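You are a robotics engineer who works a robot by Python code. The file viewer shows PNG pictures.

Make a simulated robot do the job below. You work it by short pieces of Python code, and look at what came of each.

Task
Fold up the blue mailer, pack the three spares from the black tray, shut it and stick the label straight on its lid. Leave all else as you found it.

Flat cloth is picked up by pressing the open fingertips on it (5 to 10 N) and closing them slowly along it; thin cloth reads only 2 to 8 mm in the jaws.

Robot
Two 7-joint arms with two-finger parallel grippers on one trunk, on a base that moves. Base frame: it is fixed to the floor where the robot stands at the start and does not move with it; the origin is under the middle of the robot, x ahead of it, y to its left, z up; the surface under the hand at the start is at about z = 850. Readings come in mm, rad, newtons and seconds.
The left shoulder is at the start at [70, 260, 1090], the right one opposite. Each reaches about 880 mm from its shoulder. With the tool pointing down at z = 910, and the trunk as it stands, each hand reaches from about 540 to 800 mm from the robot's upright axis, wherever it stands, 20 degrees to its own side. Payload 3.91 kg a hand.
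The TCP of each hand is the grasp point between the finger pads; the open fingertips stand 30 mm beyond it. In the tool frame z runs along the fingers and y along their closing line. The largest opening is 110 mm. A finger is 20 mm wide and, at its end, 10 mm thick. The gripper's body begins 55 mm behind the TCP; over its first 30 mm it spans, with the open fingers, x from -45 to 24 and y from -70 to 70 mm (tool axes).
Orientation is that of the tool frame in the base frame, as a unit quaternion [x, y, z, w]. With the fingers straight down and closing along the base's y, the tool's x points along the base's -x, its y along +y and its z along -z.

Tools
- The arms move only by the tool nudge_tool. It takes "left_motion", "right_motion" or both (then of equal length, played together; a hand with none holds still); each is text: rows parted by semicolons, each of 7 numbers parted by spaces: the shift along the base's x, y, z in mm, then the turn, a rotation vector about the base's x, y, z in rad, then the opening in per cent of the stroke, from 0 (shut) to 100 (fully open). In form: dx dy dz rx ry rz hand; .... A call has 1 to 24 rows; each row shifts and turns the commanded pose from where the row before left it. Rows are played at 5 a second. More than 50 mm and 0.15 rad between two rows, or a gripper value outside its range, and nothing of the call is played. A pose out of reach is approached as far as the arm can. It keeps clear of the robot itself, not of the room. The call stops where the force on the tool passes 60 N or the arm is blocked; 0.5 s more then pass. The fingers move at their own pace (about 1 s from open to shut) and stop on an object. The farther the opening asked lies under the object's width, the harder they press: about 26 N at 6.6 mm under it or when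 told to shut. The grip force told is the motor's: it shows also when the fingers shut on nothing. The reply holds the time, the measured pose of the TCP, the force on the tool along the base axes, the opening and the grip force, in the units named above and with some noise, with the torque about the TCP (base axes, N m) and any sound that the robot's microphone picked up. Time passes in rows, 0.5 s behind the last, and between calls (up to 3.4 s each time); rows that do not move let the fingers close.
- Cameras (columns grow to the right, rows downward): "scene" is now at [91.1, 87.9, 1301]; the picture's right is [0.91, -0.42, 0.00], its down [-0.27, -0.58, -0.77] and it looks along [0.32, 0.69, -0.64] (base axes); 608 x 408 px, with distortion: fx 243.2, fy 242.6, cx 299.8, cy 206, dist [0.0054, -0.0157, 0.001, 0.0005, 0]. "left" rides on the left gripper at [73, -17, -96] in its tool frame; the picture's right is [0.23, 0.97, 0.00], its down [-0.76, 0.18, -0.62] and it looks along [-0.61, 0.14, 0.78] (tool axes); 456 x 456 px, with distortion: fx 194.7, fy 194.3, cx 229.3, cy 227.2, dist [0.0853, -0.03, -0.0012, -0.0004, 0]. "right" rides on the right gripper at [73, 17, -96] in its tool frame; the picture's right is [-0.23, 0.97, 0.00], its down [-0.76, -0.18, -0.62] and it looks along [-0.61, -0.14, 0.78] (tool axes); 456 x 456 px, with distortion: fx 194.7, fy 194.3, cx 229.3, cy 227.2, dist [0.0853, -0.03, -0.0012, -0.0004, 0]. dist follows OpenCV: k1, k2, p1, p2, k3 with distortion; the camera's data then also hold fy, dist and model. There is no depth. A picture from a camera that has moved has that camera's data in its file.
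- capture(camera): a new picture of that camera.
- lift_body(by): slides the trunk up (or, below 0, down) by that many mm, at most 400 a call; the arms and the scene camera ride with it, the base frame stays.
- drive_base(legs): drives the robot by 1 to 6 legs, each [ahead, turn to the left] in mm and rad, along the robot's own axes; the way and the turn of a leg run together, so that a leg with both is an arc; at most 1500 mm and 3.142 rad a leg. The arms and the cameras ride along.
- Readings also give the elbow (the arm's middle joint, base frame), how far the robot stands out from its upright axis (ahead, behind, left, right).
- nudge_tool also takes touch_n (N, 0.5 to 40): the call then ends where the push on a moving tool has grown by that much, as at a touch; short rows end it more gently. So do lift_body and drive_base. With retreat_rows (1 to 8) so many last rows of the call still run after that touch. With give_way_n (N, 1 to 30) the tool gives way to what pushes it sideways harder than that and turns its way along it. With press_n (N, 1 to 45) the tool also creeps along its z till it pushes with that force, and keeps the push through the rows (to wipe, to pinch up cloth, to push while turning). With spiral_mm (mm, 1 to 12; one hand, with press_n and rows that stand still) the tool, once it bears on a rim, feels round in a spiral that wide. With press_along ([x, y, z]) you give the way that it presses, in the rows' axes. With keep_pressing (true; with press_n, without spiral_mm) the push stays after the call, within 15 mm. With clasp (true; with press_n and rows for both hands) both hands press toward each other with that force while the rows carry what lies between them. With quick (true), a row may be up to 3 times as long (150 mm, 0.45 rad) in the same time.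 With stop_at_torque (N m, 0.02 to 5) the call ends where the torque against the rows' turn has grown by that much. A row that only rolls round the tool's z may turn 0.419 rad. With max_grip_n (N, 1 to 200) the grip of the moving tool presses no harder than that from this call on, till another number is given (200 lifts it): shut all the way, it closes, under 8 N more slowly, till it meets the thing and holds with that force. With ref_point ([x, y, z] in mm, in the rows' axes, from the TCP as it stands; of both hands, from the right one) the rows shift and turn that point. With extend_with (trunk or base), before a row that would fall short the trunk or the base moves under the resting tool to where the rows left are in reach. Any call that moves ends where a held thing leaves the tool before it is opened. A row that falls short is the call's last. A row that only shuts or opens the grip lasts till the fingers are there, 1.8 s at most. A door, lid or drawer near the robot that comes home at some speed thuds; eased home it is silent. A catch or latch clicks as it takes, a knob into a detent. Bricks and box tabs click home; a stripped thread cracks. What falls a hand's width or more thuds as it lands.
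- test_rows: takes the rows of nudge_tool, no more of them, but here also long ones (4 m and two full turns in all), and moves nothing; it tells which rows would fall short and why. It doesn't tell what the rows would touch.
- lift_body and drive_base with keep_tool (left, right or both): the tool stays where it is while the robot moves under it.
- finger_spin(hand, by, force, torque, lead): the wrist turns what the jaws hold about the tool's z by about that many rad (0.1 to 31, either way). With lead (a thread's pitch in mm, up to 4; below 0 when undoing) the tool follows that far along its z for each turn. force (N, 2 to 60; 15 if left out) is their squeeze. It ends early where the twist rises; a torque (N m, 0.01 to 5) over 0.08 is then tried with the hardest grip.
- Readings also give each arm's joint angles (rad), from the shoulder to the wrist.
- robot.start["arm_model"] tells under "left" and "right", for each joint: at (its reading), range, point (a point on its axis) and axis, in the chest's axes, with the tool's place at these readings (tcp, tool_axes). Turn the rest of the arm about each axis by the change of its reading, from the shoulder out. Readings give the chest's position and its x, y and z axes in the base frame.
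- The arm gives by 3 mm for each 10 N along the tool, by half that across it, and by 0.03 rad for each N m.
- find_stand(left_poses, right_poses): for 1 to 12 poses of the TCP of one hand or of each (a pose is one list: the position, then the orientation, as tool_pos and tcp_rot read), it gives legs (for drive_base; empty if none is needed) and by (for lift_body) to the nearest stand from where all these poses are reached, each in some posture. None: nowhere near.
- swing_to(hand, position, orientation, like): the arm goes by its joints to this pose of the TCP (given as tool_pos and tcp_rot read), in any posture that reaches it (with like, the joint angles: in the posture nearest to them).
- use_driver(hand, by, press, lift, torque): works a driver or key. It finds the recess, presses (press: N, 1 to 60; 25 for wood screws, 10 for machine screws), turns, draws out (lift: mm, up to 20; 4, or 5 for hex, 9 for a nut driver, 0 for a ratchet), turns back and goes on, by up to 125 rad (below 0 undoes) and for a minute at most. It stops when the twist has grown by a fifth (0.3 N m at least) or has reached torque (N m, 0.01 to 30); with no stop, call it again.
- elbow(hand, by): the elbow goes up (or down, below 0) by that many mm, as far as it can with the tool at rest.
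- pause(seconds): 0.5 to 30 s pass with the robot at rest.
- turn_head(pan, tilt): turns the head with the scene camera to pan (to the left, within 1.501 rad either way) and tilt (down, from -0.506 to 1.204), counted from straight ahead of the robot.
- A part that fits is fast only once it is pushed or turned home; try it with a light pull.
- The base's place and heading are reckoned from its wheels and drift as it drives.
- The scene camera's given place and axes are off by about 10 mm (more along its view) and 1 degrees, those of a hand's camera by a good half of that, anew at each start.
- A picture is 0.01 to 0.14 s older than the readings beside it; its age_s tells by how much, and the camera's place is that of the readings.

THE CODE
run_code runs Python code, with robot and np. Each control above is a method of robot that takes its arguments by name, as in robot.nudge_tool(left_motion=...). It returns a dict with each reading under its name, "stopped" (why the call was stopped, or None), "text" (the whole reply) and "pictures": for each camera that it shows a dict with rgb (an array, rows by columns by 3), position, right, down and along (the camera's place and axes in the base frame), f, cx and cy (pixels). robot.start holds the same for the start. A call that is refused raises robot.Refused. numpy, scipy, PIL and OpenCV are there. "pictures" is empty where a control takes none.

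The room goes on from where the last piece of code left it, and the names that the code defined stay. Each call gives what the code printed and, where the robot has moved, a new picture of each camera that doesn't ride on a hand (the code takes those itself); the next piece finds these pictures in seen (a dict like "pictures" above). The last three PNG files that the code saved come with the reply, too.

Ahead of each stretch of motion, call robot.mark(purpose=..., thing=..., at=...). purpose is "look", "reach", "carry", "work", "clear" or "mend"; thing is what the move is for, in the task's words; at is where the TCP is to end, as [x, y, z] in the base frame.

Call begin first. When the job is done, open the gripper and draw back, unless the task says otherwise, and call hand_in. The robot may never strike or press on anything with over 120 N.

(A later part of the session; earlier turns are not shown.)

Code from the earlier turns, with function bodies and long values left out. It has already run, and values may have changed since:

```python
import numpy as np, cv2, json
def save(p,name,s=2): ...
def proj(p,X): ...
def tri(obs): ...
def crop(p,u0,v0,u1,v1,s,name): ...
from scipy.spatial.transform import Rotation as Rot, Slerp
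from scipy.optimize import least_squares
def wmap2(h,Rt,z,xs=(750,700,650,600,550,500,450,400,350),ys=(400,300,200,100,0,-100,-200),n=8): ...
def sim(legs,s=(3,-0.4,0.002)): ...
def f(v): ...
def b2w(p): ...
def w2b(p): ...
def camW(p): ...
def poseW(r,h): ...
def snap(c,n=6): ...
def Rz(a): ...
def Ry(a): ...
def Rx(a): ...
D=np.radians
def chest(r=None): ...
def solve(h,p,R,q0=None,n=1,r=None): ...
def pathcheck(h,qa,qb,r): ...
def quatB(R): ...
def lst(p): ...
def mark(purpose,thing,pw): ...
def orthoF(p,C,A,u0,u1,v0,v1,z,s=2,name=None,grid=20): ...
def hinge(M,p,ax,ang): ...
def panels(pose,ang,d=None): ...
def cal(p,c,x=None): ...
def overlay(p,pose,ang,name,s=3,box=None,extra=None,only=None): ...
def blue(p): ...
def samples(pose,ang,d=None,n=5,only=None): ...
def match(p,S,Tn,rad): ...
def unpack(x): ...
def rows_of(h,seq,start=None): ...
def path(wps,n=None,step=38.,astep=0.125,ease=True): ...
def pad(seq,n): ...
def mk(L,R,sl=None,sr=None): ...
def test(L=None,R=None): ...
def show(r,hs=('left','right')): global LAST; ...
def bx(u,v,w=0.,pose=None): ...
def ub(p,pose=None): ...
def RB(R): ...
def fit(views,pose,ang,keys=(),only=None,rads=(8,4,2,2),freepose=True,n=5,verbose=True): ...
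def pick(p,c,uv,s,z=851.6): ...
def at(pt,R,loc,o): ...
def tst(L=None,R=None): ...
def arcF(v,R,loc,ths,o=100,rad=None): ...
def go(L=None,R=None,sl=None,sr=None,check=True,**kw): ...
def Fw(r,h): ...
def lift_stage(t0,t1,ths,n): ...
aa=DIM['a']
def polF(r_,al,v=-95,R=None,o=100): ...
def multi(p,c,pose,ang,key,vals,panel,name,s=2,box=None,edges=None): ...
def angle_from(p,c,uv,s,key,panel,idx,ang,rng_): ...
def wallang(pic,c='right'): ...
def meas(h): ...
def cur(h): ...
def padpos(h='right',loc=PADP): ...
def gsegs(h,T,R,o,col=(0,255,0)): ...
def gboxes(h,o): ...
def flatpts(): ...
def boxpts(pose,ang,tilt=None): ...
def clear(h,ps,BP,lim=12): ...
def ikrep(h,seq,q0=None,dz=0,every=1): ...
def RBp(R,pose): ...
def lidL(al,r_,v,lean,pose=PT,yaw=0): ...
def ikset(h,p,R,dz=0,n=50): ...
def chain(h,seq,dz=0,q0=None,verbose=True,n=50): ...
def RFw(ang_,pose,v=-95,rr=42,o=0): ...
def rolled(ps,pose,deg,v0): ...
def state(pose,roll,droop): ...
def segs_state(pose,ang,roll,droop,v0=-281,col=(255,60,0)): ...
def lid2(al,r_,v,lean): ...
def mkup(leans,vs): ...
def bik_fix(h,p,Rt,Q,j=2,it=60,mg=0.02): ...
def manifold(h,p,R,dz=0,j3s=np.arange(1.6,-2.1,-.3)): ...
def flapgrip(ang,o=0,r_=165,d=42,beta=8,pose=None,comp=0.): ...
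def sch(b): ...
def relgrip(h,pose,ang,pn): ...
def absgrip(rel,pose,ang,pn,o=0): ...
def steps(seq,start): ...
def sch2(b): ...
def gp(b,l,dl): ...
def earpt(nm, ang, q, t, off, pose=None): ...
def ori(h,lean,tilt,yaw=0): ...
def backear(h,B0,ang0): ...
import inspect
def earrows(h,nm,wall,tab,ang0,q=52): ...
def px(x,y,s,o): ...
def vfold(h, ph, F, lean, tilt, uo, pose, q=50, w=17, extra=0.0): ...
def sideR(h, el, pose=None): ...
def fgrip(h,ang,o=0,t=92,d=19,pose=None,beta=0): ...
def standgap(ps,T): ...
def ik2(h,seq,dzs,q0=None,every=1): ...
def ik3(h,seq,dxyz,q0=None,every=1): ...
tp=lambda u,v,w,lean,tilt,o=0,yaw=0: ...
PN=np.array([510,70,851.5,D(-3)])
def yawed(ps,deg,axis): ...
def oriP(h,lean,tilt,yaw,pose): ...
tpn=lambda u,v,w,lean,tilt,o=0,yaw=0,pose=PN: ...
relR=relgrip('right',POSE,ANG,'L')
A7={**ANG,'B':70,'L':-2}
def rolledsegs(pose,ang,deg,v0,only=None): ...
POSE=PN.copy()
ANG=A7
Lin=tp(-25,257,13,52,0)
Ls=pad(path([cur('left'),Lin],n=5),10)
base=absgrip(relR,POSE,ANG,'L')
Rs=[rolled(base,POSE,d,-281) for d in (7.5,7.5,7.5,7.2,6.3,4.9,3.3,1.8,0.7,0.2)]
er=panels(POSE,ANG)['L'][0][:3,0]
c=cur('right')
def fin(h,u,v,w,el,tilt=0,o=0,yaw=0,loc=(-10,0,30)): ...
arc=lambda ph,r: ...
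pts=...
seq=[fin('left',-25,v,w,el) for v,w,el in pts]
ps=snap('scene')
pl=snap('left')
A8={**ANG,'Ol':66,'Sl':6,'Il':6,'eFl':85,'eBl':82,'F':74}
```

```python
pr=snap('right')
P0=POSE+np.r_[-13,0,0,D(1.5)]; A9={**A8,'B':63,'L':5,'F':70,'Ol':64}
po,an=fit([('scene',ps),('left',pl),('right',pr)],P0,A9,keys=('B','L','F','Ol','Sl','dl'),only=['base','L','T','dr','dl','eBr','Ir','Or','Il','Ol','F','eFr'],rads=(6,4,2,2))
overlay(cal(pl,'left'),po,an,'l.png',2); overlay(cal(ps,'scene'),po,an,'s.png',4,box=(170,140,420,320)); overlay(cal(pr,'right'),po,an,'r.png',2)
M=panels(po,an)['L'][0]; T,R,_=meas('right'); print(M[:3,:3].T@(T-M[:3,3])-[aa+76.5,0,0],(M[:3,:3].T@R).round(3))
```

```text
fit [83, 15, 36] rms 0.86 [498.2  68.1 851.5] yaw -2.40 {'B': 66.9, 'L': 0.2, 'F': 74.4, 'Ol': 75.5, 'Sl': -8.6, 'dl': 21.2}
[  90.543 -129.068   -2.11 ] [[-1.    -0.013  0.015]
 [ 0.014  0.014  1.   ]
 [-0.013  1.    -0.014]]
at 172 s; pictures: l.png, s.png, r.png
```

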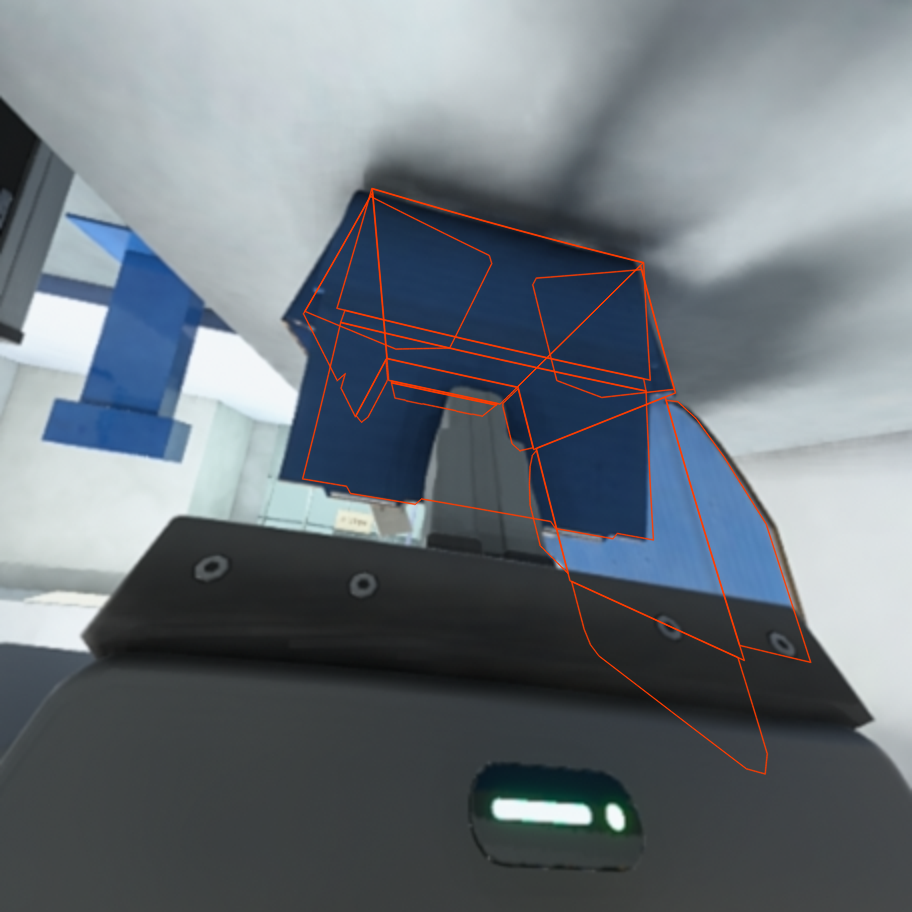

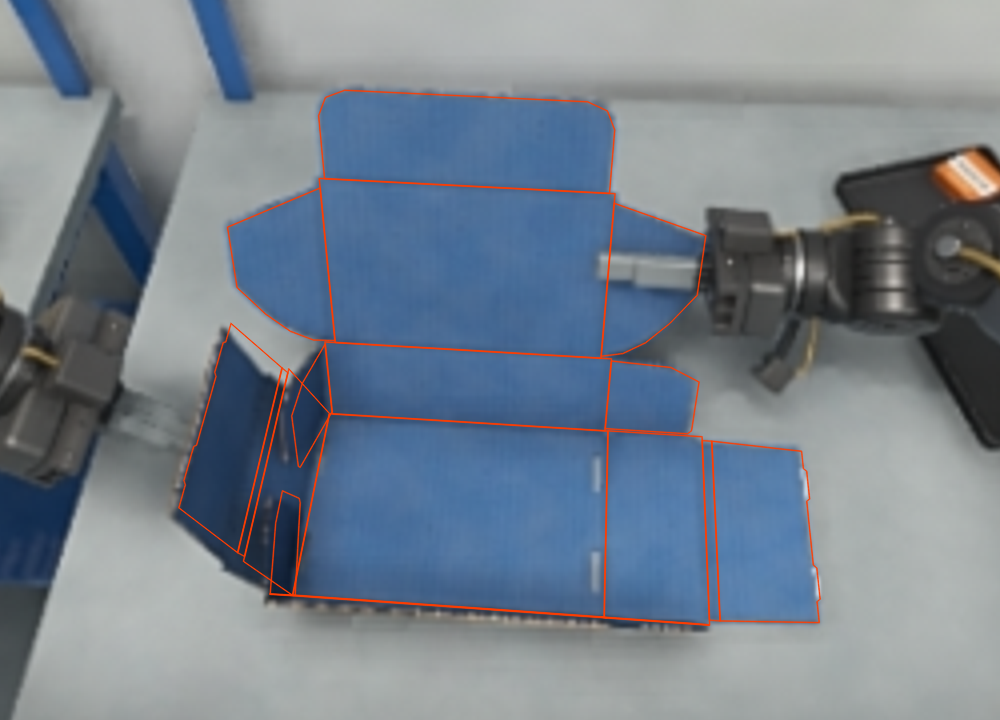

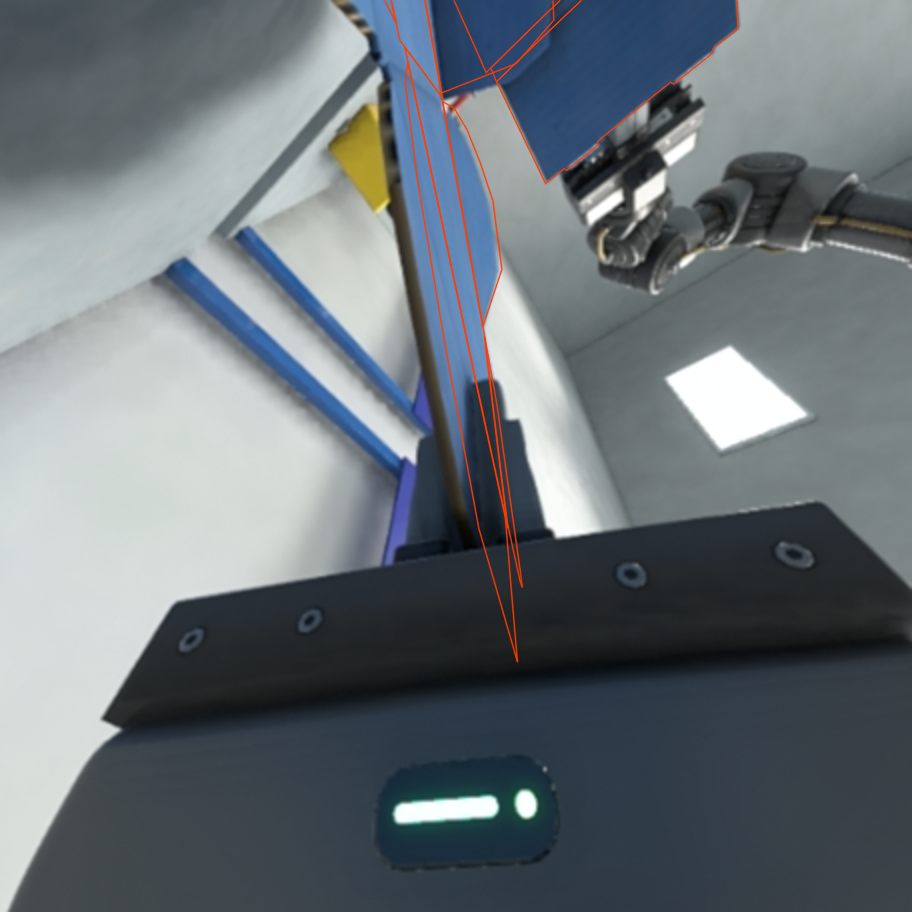

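```python
src=inspect.getsource(panels)
src=src.replace("M[:3,3]=pose[:3]; out={}","M[:3,3]=pose[:3]; out={}\n    if 'roll' in an: M=hinge(M,[0,-g.b,0],[1,0,0],an['roll'])\n    if 'pitch' in an: M=hinge(M,[g.a,0,0],[0,1,0],an['pitch'])")
PANELS_SRC=src; exec(src)
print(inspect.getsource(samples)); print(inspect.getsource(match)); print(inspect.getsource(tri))
plc=cal(pl,'left'); psc=cal(ps,'scene')
for nm,a,b in (('Ol front top',(222,571),(284,320)),('Il front tip',(175,516),(279,480)),('Il back tip',(222,328),(646,540)),('base FL',(293,597),(358,191))):
    X=tri([psc,plc],[px(*a,4,(170,140)),px(*b,2,(0,0))]); print(nm,X, ub(X[0] if isinstance(X,tuple) else X,po).round(1))
```

```text
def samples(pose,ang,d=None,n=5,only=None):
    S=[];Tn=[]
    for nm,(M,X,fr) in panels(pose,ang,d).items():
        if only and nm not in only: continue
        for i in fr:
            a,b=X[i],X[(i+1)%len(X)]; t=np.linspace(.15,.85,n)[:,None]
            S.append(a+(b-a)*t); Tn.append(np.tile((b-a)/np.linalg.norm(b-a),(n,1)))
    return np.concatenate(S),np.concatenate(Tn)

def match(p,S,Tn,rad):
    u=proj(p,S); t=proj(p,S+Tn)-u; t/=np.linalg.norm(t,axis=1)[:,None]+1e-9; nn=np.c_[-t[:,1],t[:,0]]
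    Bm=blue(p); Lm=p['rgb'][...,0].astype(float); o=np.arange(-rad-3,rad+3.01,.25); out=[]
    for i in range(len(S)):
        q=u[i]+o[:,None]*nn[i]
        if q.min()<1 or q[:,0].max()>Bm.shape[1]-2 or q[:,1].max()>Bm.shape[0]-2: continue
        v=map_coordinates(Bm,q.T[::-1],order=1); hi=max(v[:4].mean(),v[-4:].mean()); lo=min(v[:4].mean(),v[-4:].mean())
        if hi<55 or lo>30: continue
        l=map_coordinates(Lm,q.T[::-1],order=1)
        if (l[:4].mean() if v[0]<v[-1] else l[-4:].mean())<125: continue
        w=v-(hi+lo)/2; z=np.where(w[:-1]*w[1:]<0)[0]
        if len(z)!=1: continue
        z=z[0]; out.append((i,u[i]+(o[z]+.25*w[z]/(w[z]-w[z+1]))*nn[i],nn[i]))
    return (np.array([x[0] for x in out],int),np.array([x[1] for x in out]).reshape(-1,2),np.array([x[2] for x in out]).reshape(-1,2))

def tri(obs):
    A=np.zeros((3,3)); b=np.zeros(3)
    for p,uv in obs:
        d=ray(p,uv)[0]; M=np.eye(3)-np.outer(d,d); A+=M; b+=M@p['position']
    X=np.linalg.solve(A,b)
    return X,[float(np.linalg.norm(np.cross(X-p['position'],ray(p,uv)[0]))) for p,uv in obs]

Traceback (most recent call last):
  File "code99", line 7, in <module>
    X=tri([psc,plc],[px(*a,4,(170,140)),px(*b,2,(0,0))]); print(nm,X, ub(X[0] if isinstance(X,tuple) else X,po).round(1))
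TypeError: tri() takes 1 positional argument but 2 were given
at 172 s; pictures: none, as the robot has not moved
```

```python
for nm,a,b in (('Ol front top',(222,571),(284,320)),('Il front tip',(175,516),(279,480)),('Il back tip',(222,328),(646,540)),('base FL',(293,597),(358,191))):
    X,e=tri([(psc,px(*a,4,(170,140))),(plc,px(*b,2,(0,0)))]); print(nm,ub(X,po).round(1),np.round(e,1))
A9={**an,'Ol':55,'Sl':12,'Il':10,'F':68,'pitch':0.5,'roll':0.5,'eFl':78,'eBl':76}
po2,an2=fit([('scene',ps),('left',pl),('right',pr)],po+np.r_[-2,0,0,0],A9,keys=('B','L','F','Ol','Sl','dl','pitch','roll'),only=['base','L','T','dr','dl','eBr','Ir','Or','Il','Ol','F','eFr'],rads=(5,3,2,2))
overlay(plc,po2,an2,'l.png',3,box=(110,70,430,330)); overlay(psc,po2,an2,'s.png',4,box=(170,140,420,320)); crop(ps,200,200,290,310,8,'s2.png')
```

```text
Ol front top [-91.6 147.4  91.8] [2.2 2.2]
Il front tip [-76.5 163.6 156.7] [0.5 0.5]
Il back tip [ 64.  168.2 155.7] [0.4 0.4]
base FL [-81.4 117.8   3.6] [2. 2.]
fit [83, 15, 29] rms 0.74 [497.8  68.7 851.5] yaw -2.05 {'B': 64.7, 'L': 2.0, 'F': 75.4, 'Ol': 63.3, 'Sl': -2.2, 'dl': 20.2, 'pitch': -0.7, 'roll': 0.6}
at 172 s; pictures: l.png, s.png, s2.png
```

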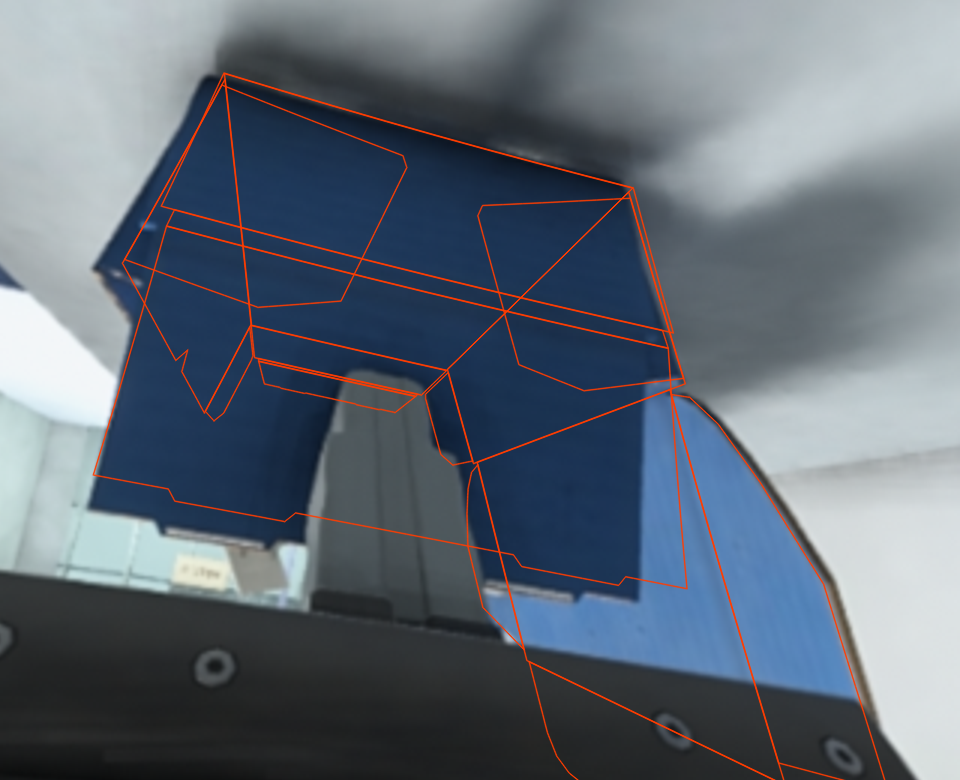

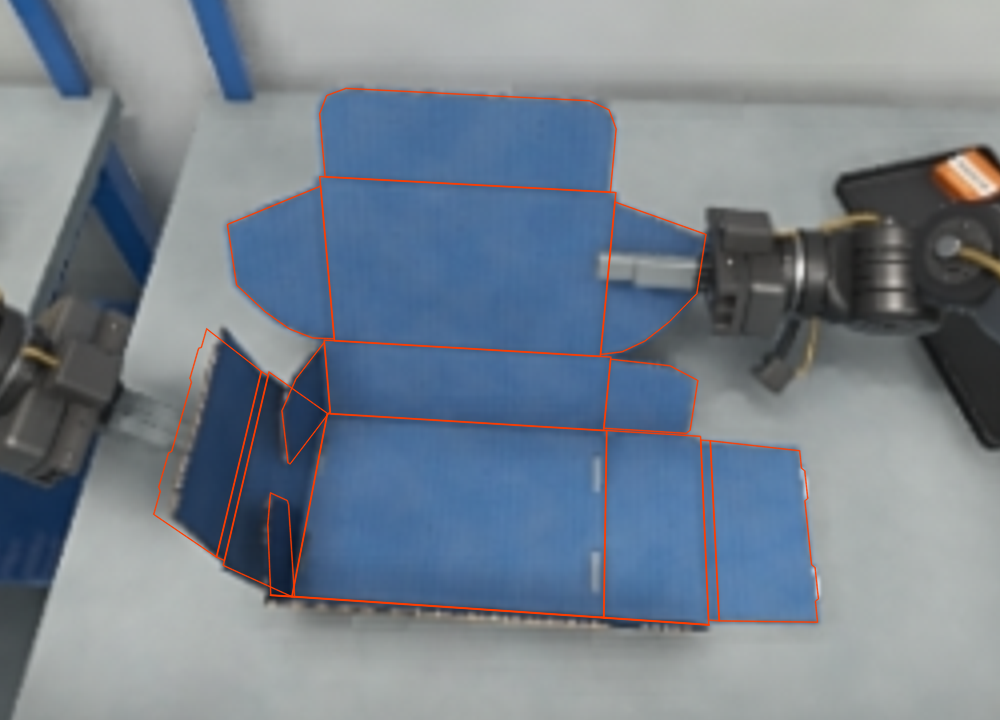

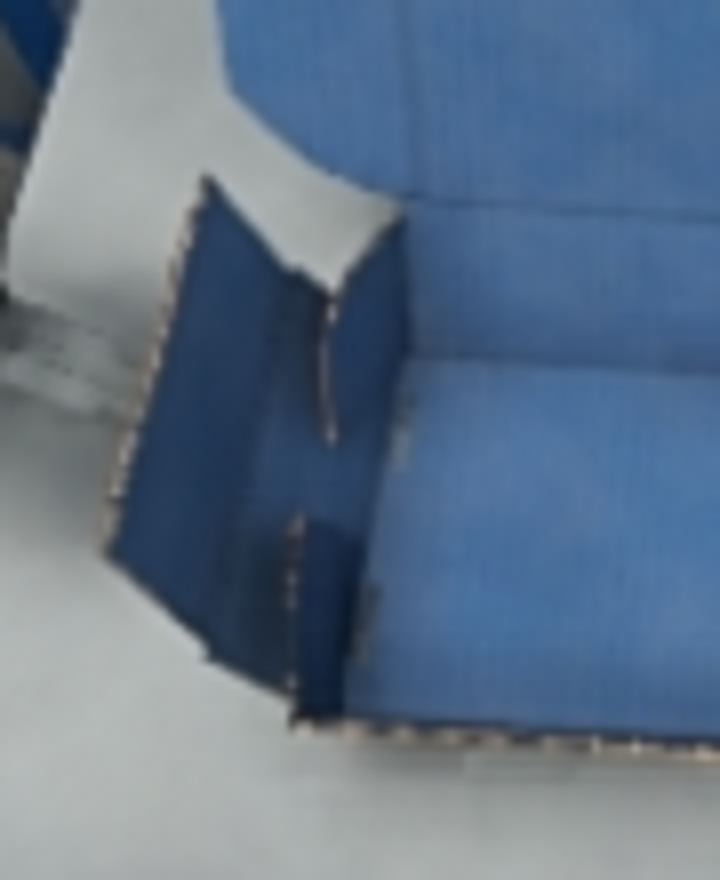

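```python
POSE=np.array([496.5,68.6,851.5,D(-2.2)]); ANG={**an2,'pitch':0,'roll':0,'F':73}; eu=RB(np.eye(3))[:,0]; ev=RB(np.eye(3))[:,1]
def about(ps,c,axis,deg):
    Rr=Rot.from_rotvec(np.array(axis)*D(deg)).as_matrix(); return (c+Rr@(ps[0]-c),Rr@ps[1],ps[2])
def chainpt(O,S,I,ri):
    # point on the inner wall's mid-plane (|v|,w), and its outer normal
    p=np.array([119.,0])+79*np.array([np.cos(D(O)),np.sin(D(O))])+8*np.array([np.cos(D(O+S)),np.sin(D(O+S))])
    a=D(O+S+I); return p+ri*np.array([np.cos(a),np.sin(a)]),np.array([np.sin(a),-np.cos(a)])
def onpanel(h,O,S,I,ri,ufar,el,tilt,o,yaw=0,pose=None,deep=0.):
    # far fingertip rests on the inner wall's outside; its pad face is at u=ufar
    s=1 if h=='left' else -1; pose=POSE if pose is None else pose
    p,n=chainpt(O,S,I,ri); R=oriP(h,90-el,tilt,yaw,pose); k=np.sign(oriP(h,0,0,0,pose)[:,1]@eu)
    nW=Rz(pose[3])@np.array([0,s*n[0],n[1]])
    cor=np.array([[x,y,0] for x in(-10,10) for y in(-5,5)])@R.T
    c=bx(ufar+5*np.cos(D(yaw)),s*p[0],p[1],pose)+nW*(1.4-(cor@nW).min()-deep)
    return (c-R@np.array([0,k*(o*.55+5),30]),R,o)
c=cur('left'); print('now far pad u',ub(c[0]+30*c[1][:,2]).round(1))
tabL=[(68,10,9,50,-13,48,0,10),(74,10,9,50,-15,51,0,28),(80,10,9,50,-17,54,0,46),(85,10,9,50,-19,57,0,64),(89,11,9,50,-21,60,0,82),(91,14,10,50,-22,63,0,96),(91,18,12,50,-22,65,0,100),(91,20,12,50,-22,66,0,100),(91,20,12,50,-22,66,0,100)]
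Ls=[onpanel('left',*t) for t in tabL]
cR=cur('right'); hb_=bx(aa,0,0)
Rs=[about(cR,hb_,-ev,d) for d in (1.5,4.5,8,11.5,15,18.5,21.5,23,23.5)]
for p,q_,t,d in zip(Ls,Rs,tabL,(1.5,4.5,8,11.5,15,18.5,21.5,23,23.5)):
    a={**ANG,'Ol':t[0],'Sl':t[1],'Il':t[2],'B':65+d,'eFl':88,'eBl':88}
    print(ub(p[0]+30*p[1][:,2]).round(0),clear('left',p,boxpts(POSE,a),8),'|',ub(q_[0]).round(0))
print(steps(Ls,c),steps(Rs,cR)); print(tst(Ls,Rs)); ik3('right',Rs[-1:],[0,0,0]); ik3('left',Ls[-1:],[0,0,0])
```

```text
now far pad u [-10.6 171.3 121.3]
[-19. 162. 131.] table 125(tip+) tip+/Il:0 tip-/Il:0 | [ 141. -130.  153.]
[-30. 148. 134.] table 129(tip+) tip+/Il:1 tip-/Il:1 | [ 133. -130.  157.]
[-42. 133. 137.] table 132(tip+) tip-/Il:0 tip+/Il:1 | [ 123. -130.  160.]
[-54. 121. 137.] table 133(tip+) tip+/Il:1 | [ 113. -130.  162.]
[-66. 110. 137.] table 133(tip+) tip+/Il:1 | [ 103. -130.  164.]
[-75. 101. 135.] table 132(tip+) tip+/Il:1 | [  93. -130.  165.]
[-77.  95. 133.] table 130(tip+) tip+/Il:1 | [  84. -130.  166.]
[-77.  93. 132.] table 130(tip+) tip+/Il:1 | [  80. -130.  166.]
[-77.  93. 132.] table 130(tip+) tip+/Il:1 | [  79. -130.  166.]
(np.float64(20.05175716388674), 0.05235987755982997) (np.float64(10.155168504885303), 0.06108652381980162)
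every row is in reach
   0 [ 570.  -64. 1018.] q [ 0.57  0.53 -1.04  1.32 -0.55  0.73  0.43] err 0.0 0.000 elbow [ 348. -428. 1144.] wrist [ 559. -254. 1015.] stand 124
   0 [ 424.  177. 1011.] q [ 0.92  0.81 -1.37  2.22 -1.17 -0.38  1.14] err 0.0 0.000 elbow [ 377.  514. 1253.] wrist [ 427.  254. 1185.]
at 172 s; pictures: scene
```

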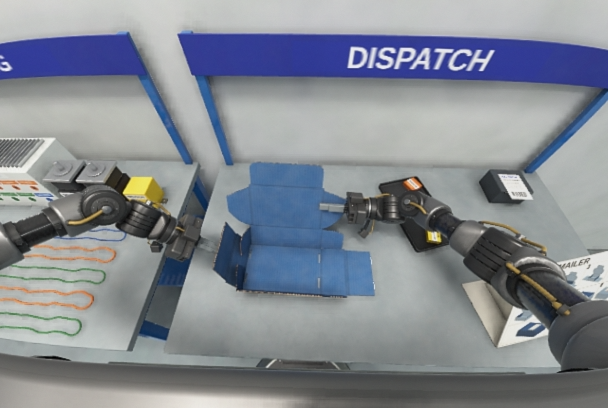

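```python
mark('work','left side wall of the mailer',Ls[-1][0])
r=go(L=Ls,R=Rs)
print(b2w(r['right_elbow']).round(0))
ps=snap('scene'); pl=snap('left'); pr=snap('right')
A9={**ANG,'Ol':91,'Sl':20,'Il':12,'B':88,'L':2,'eFl':90,'eBl':90,'F':72}
overlay(cal(pl,'left'),POSE,A9,'l.png',2); overlay(cal(ps,'scene'),POSE,A9,'s.png',4,box=(170,140,420,320)); save(pr,'r.png')
```

```text
t 174.0 stopped: None chest z 1421.3
  L [ 423.6  178.  1011.7] z [-0.01  -0.406 -0.914] y [ 0.999 -0.035  0.005] F [0.5 2.6 0. ] M [ 0.07 -0.    0.14] op 110.0 0.1 q [ 0.93  0.81 -1.39  2.22 -1.16 -0.39  1.14]
  R [ 570.9  -64.2 1021.3] z [0.052 0.999 0.017] y [-0.998  0.052 -0.03 ] F [ 1.  -1.7 12.2] M [ 0.03 -0.01  0.13] op 2.6 25.7 q [ 0.59  0.54 -1.06  1.32 -0.53  0.74  0.45]
  >> left joints allow a turn about the tool's z of: [4.014, -1.745]
  >> right joints allow a turn about the tool's z of: [2.967, -4.363]
[ 352. -428. 1148.]
at 174 s; pictures: scene, l.png, s.png, r.png
```

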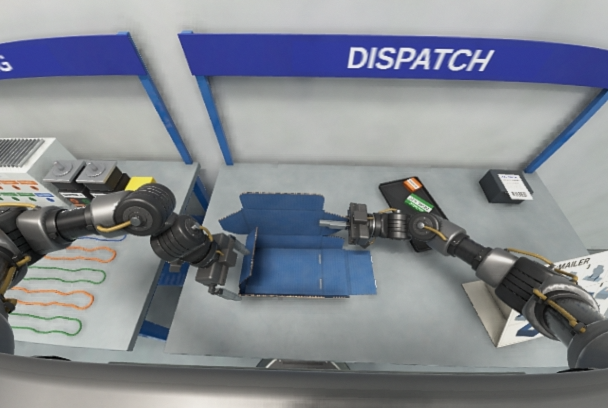

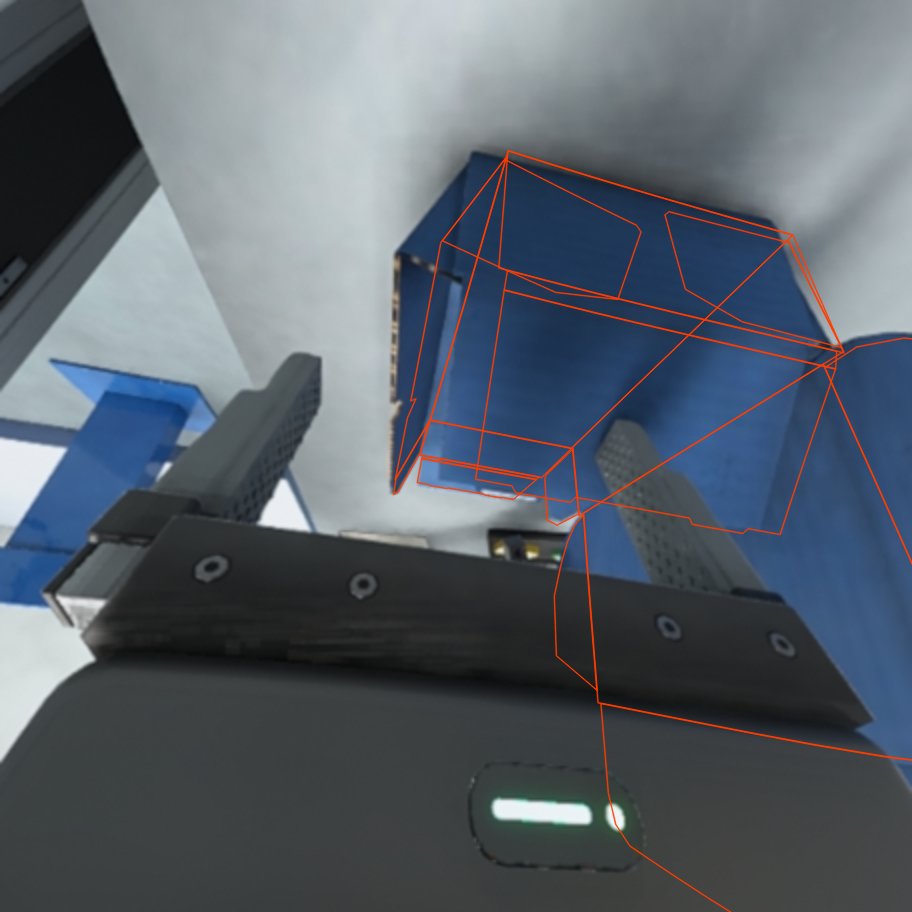

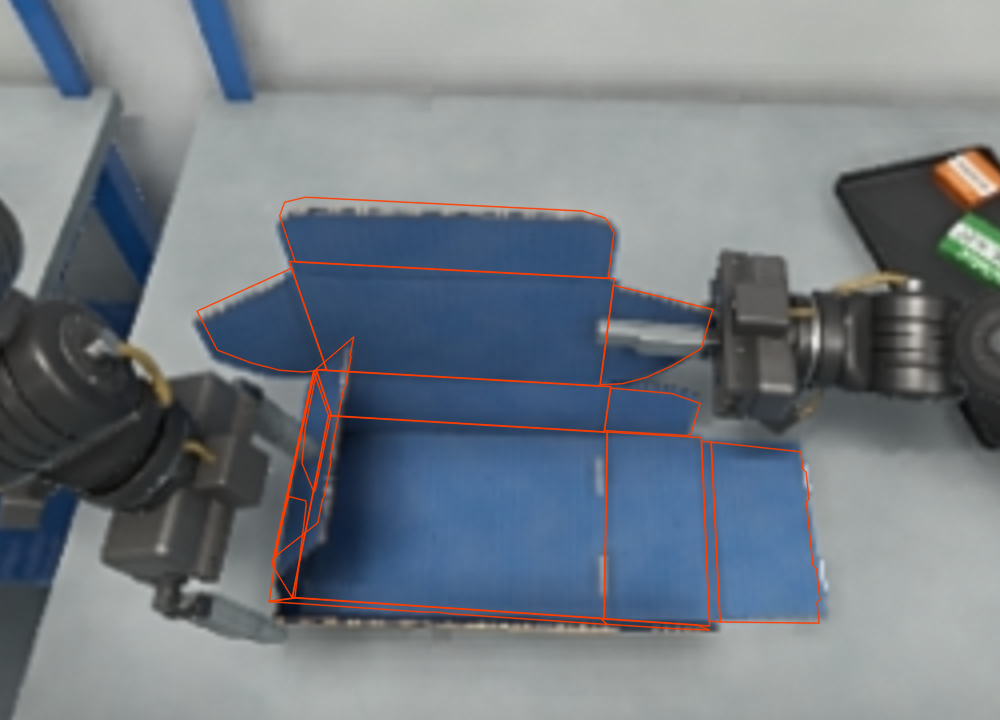

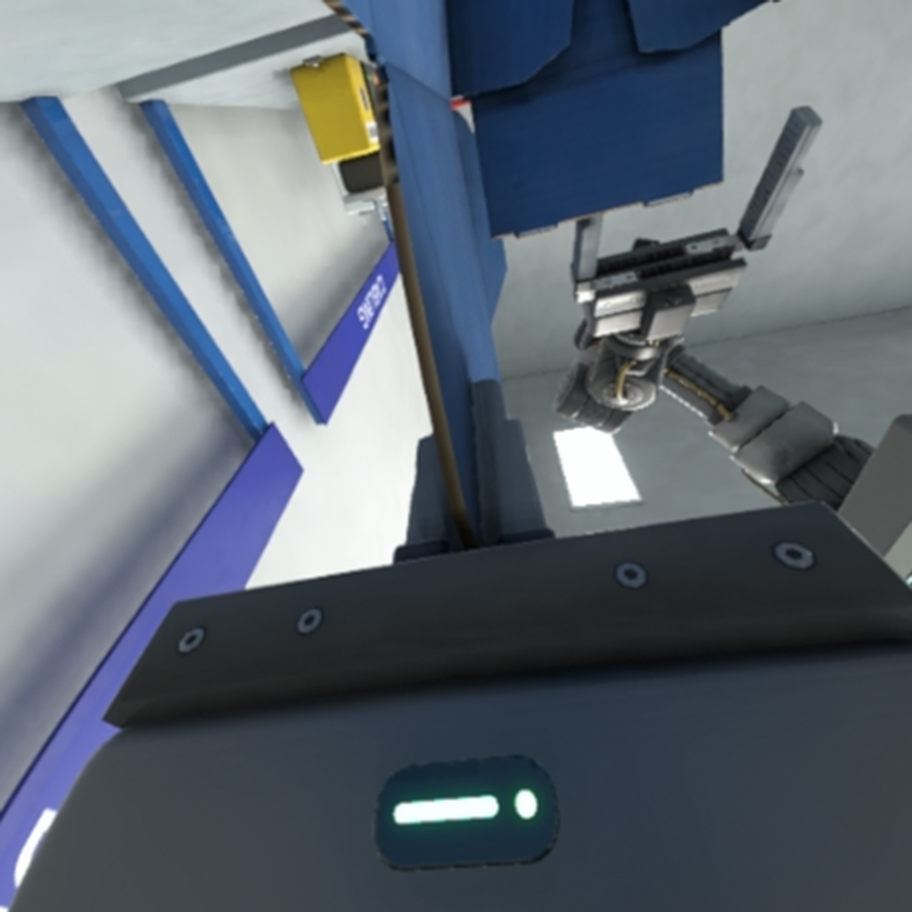

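```python
def ppt(pose,ang,pn,u,v,n=0): return (panels(pose,ang)[pn][0]@np.array([u,v,n,1]))[:3]
def pfit(obs,pose,ang,keys,sig=15,freepose=True):
    x0=np.r_[pose[0],pose[1],np.degrees(pose[3]),[ang.get(k,0.) for k in keys]]
    un=lambda x:(np.array([x[0],x[1],pose[2],D(x[2])]),{**ang,**dict(zip(keys,x[3:]))})
    sg=np.r_[np.array([30,30,15.])*(1 if freepose else 1e-3),[1.5 if k in('pitch','roll') else sig for k in keys]]
    def res(x):
        p_,a_=un(x); Pn=panels(p_,a_)
        return np.concatenate([(proj(c,(Pn[pn][0]@np.array([*uv,0,1]))[None,:3])[0]-pix) for c,pix,pn,uv in obs]+[(x-x0)/sg])
    s=least_squares(res,x0,loss='soft_l1'); p_,a_=un(s.x)
    print('pfit',p_[:3].round(1),'yaw %.2f'%s.x[2],{k:round(float(a_[k]),1) for k in keys},'res',np.linalg.norm(s.fun[:2*len(obs)].reshape(-1,2),axis=1).round(1))
    return p_,a_
psc,plc,prc=cal(ps,'scene'),cal(pl,'left'),cal(pr,'right')
S4=lambda x,y:px(x,y,4,(170,140)); H2=lambda x,y:px(x,y,2,(0,0)); o3=119+79+8+74.15
obs=[(plc,H2(472,152),'base',(-aa,119)),(plc,H2(770,220),'base',(aa,119)),(plc,H2(397,254),'F',(-aa-76,116.5)),(plc,H2(463,280),'Ol',(-77,198)),
(psc,S4(802,444),'Ir',(69.5,-o3)),(psc,S4(825,616),'Ir',(-69.5,-o3)),(psc,S4(598,477),'base',(39,-112.5)),(psc,S4(602,575),'base',(-39,-112.5)),(psc,S4(327,540),'Il',(-69.5,o3)),(psc,S4(348,351),'Il',(69.5,o3)),
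(prc,H2(493,237),'Il',(69.5,o3)),(prc,H2(722,180),'Il',(-69.5,o3)),(psc,S4(279,620),'F',(-aa-76,116.5)),(psc,S4(612,389),'B',(aa+76.5,-116.5)),(psc,S4(613,281),'L',(aa+76.5+150,-108))]
po,an=pfit(obs,POSE,A9,('F','B','L','Ol','Sl','pitch','roll'))
po,an=fit([('scene',ps),('left',pl),('right',pr)],po,an,keys=('B','L','F','T'),only=['base','L','T','dr','eBr','Ir','Or','F','eFr'],rads=(3,2,2))
overlay(plc,po,an,'l.png',3,box=(170,50,456,290)); overlay(psc,po,an,'s.png',4,box=(170,140,420,320)); overlay(prc,po,an,'r.png',4,box=(160,0,420,160))
```

```text
pfit [487.3  67.4 851.5] yaw 0.69 {'F': 70.6, 'B': 88.7, 'L': 2.3, 'Ol': 91.9, 'Sl': 19.4, 'pitch': 1.2, 'roll': -0.1} res [2.9 1.4 0.9 1.5 1.3 0.3 0.1 1.  1.2 0.9 0.7 3.4 1.9 1.3 0.9]
fit [51, 31, 0] rms 0.89 [485.7  65.9 851.5] yaw 0.95 {'B': 73.9, 'L': 19.5, 'F': 73.8, 'T': 6.9}
at 174 s; pictures: l.png, s.png, r.png
```

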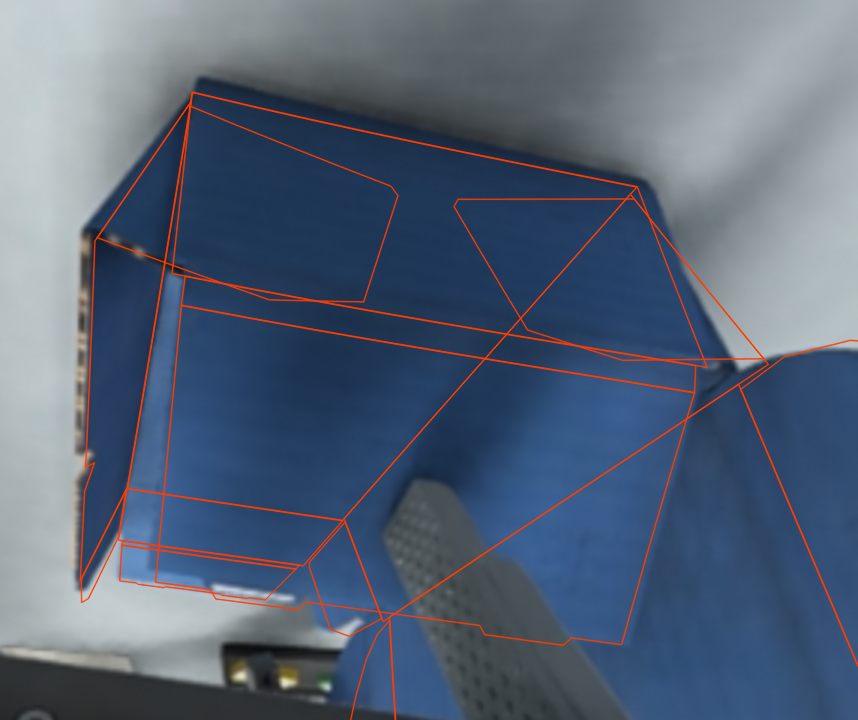

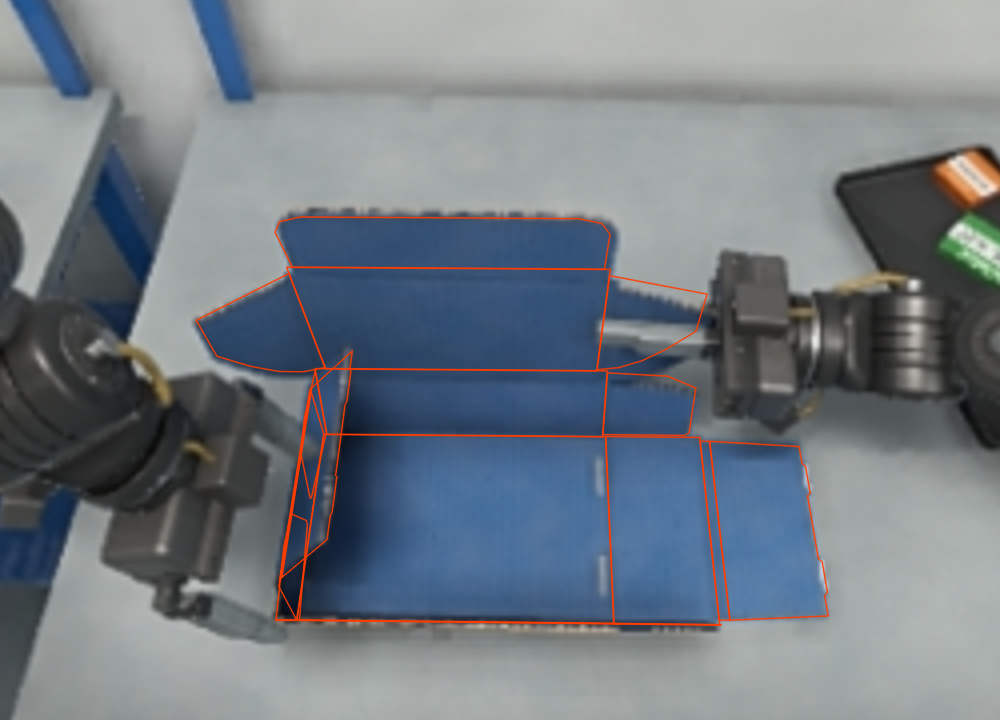

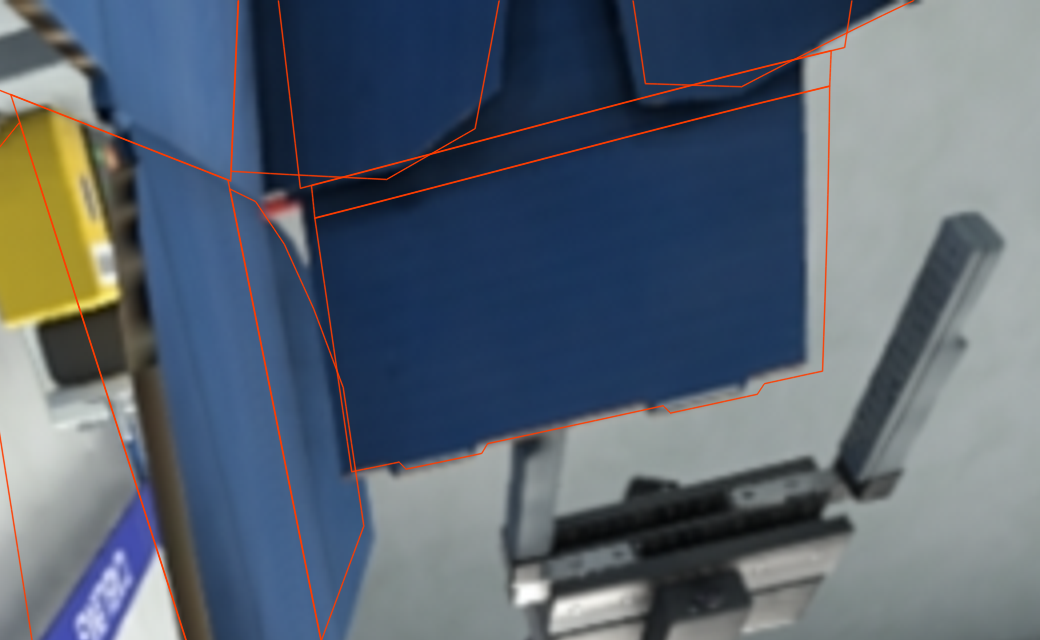

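```python
po,an=pfit(obs,POSE,A9,('F','B','L','Ol','Sl'))
POSE=po; ANG={**an,'pitch':0,'roll':0}; eu=RB(np.eye(3))[:,0]; ev=RB(np.eye(3))[:,1]
c=cur('left'); print('far pad',ub(c[0]+c[1]@[0,55,30]).round(1))
tabL=[(91,26,15,50,-11,69,4,100),(91,33,19,50,-12,73,9,100),(91,38,25,50,-13,77,14,100),(91,42,31,50,-13,81,18,100),(91,46,36,50,-13,85,21,100),(91,49,38,50,-13,88,22,100)]
Ls=[onpanel('left',*t) for t in tabL]
for p,t in zip(Ls,tabL):
    a={**ANG,'Ol':t[0],'Sl':t[1],'Il':t[2]}
    print(ub(p[0]+p[1]@[0,55,30]).round(0),ub(p[0]+p[1]@[0,-55,30]).round(0),clear('left',p,boxpts(POSE,a),14))
print(steps(Ls,c),tst(L=Ls)); ik3('left',Ls,[0,0,0],every=2)
```

```text
pfit [488.9  66.  851.5] yaw 0.75 {'F': 70.5, 'B': 88.7, 'L': 1.1, 'Ol': 92.5, 'Sl': 17.2} res [3.8 3.1 2.2 2.  0.9 0.6 0.5 1.2 0.6 0.6 1.2 4.  1.5 0.8 0.3]
far pad [ -9.4  97.3 132.9]
[-11.  85. 127.] [-121.   85.  119.] table 117(tip-) tip+/Il:0
[-12.  77. 119.] [-121.   77.  102.] table 99(tip-) tip+/Il:0
[-13.  70. 110.] [-120.   70.   84.] table 81(tip-) tip+/Il:0
[-13.  65. 101.] [-117.   65.   67.] table 64(tip-) tip+/Il:0
[-13.  63.  92.] [-115.   63.   53.] table 50(tip-) tip+/Il:0
[-13.  62.  87.] [-115.   62.   46.] table 44(tip-) tip+/Il:0
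(np.float64(19.147515228830986), 0.11174175812259347) every row is in reach
   0 [ 420.  161. 1003.] q [ 0.92  0.74 -1.43  2.25 -1.2  -0.56  1.26] err 0.0 0.000 elbow [ 390.  493. 1242.] wrist [ 407.  229. 1180.] 
   2 [415. 142. 977.] q [ 0.92  0.55 -1.58  2.26 -1.38 -0.91  1.52] err 0.0 0.000 elbow [ 418.  432. 1216.] wrist [ 369.  184. 1156.] 
   4 [413. 130. 952.] q [ 1.15  0.23 -2.07  2.18 -1.44 -1.04  2.06] err 0.0 0.000 elbow [ 484.  321. 1255.] wrist [ 345.  146. 1129.] 
   5 [413. 128. 946.] q [ 1.21  0.09 -2.22  2.15 -1.44 -1.    2.24] err 0.0 0.000 elbow [ 497.  272. 1272.] wrist [ 342.  133. 1122.]
at 174 s; pictures: scene
```

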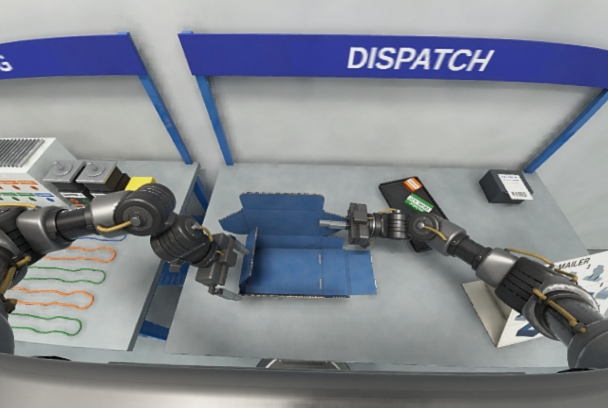

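```python
for el,ti in((70,15),(62,15),(60,18),(55,18)):
    tabL=[(91,26,15,50,-11,66+(el-66)*.2,ti*.15,100),(91,33,19,50,-12,66+(el-66)*.4,ti*.35,100),(91,38,25,50,-13,66+(el-66)*.6,ti*.6,100),(91,42,31,50,-13,66+(el-66)*.8,ti*.8,100),(91,47,37,50,-13,el,ti*.95,100),(91,52,41,50,-13,el,ti,100)]
    Ls=[onpanel('left',*t) for t in tabL]; Lc=onpanel('left',91,52,41,50,-13,el,ti,62)
    print(el,ti,ub(Lc[0]+Lc[1]@[0,-34,30]).round(0),clear('left',Ls[-1],boxpts(POSE,{**ANG,'Ol':91,'Sl':52,'Il':41}),14))
    ik3('left',Ls+[Lc],[0,0,0],every=5)
```

```text
70 15 [-79.  61.  68.] table 53(tip-) tip+/Il:1
   0 [ 421.  162. 1004.] q [ 0.91  0.76 -1.41  2.23 -1.15 -0.5   1.21] err 0.0 0.000 elbow [ 383.  502. 1244.] wrist [ 413.  237. 1178.] 
   5 [415. 136. 950.] q [ 0.7   0.69 -1.44  2.18 -0.94 -0.9   0.93] err 0.0 0.000 elbow [ 353.  479. 1187.] wrist [ 368.  201. 1123.] 
   6 [435. 136. 956.] q [ 0.75  0.68 -1.43  2.14 -0.98 -0.85  0.94] err 0.0 0.000 elbow [ 364.  477. 1195.] wrist [ 388.  201. 1128.] 
62 15 [-79.  61.  69.] table 53(tip-) tip+/Il:1
   0 [ 421.  162. 1003.] q [ 0.88  0.79 -1.39  2.23 -1.11 -0.49  1.16] err 0.0 0.000 elbow [ 375.  508. 1243.] wrist [ 413.  242. 1176.] 
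   5 [415. 140. 950.] q [ 0.59  0.8  -1.36  2.16 -0.69 -0.75  0.62] err 0.0 0.000 elbow [ 313.  511. 1187.] wrist [ 371.  229. 1112.] 
   6 [435. 140. 955.] q [ 0.64  0.78 -1.35  2.13 -0.74 -0.71  0.66] err 0.0 0.000 elbow [ 326.  507. 1193.] wrist [ 391.  229. 1117.] 
60 18 [-78.  61.  66.] table 47(tip-) tip+/Il:1
   0 [ 420.  162. 1003.] q [ 0.87  0.79 -1.39  2.23 -1.1  -0.49  1.14] err 0.0 0.000 elbow [ 372.  510. 1242.] wrist [ 411.  243. 1174.] 
   5 [415. 141. 946.] q [ 0.51  0.82 -1.34  2.15 -0.55 -0.74  0.44] err 0.0 0.000 elbow [ 292.  519. 1182.] wrist [ 363.  235. 1103.] 
   6 [435. 141. 953.] q [ 0.57  0.81 -1.33  2.13 -0.61 -0.7   0.5 ] err 0.0 0.000 elbow [ 307.  515. 1188.] wrist [ 383.  235. 1109.] 
55 18 [-78.  61.  67.] table 47(tip-) tip+/Il:2
   0 [ 420.  163. 1002.] q [ 0.86  0.81 -1.38  2.23 -1.07 -0.48  1.11] err 0.0 0.000 elbow [ 367.  514. 1241.] wrist [ 411.  247. 1173.] 
   5 [415. 143. 946.] q [ 0.48  0.86 -1.31  2.12 -0.47 -0.6   0.35] err 0.0 0.000 elbow [ 278.  529. 1185.] wrist [ 366.  251. 1094.] 
   6 [435. 143. 952.] q [ 0.53  0.85 -1.3   2.1  -0.52 -0.57  0.41] err 0.0 0.000 elbow [ 292.  526. 1190.] wrist [ 386.  252. 1100.]
at 174 s; pictures: none, as the robot has not moved
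```

```python
el,ti=66,20
tabL=[(91,26,15,50,-11,el,ti*.15,100),(91,33,19,51,-12,el,ti*.35,100),(91,38,25,52,-13,el,ti*.58,100),(91,42,31,54,-13,el,ti*.78,100),(91,47,36,55,-13,el,ti*.93,100),(91,50,39,56,-13,el,ti,100)]
Ls=[onpanel('left',*t) for t in tabL]
mark('work','left inner wall of the mailer (roll it over)',Ls[-1][0])
r=go(L=Ls)
ps=snap('scene'); pl=snap('left'); pr=snap('right')
psc,plc,prc=cal(ps,'scene'),cal(pl,'left'),cal(pr,'right')
A9={**ANG,'Ol':91,'Sl':50,'Il':39}
overlay(plc,POSE,A9,'l.png',2); overlay(psc,POSE,A9,'s.png',4,box=(170,140,420,320)); overlay(prc,POSE,A9,'r.png',4,box=(160,0,420,160))
```

```text
t 175.7 stopped: None chest z 1420.6
  L [415.2 132.9 950.7] z [ 0.34  -0.391 -0.856] y [0.934 0.03  0.357] F [-1.   7.3  8.8] M [ 0.04 -0.5   0.46] op 110.0 0.0 q [ 0.55  0.75 -1.36  2.2  -0.64 -0.96  0.56]
  R [ 570.4  -64.6 1020.3] z [0.051 0.999 0.004] y [-0.998  0.051 -0.029] F [ 0.3 -1.  11.8] M [-0.35  0.    0.19] op 2.7 26.6 q [ 0.59  0.54 -1.06  1.33 -0.54  0.73  0.45]
  >> left joints allow a turn about the tool's z of: [3.665, -2.443]
at 176 s; pictures: scene, l.png, s.png, r.png
```

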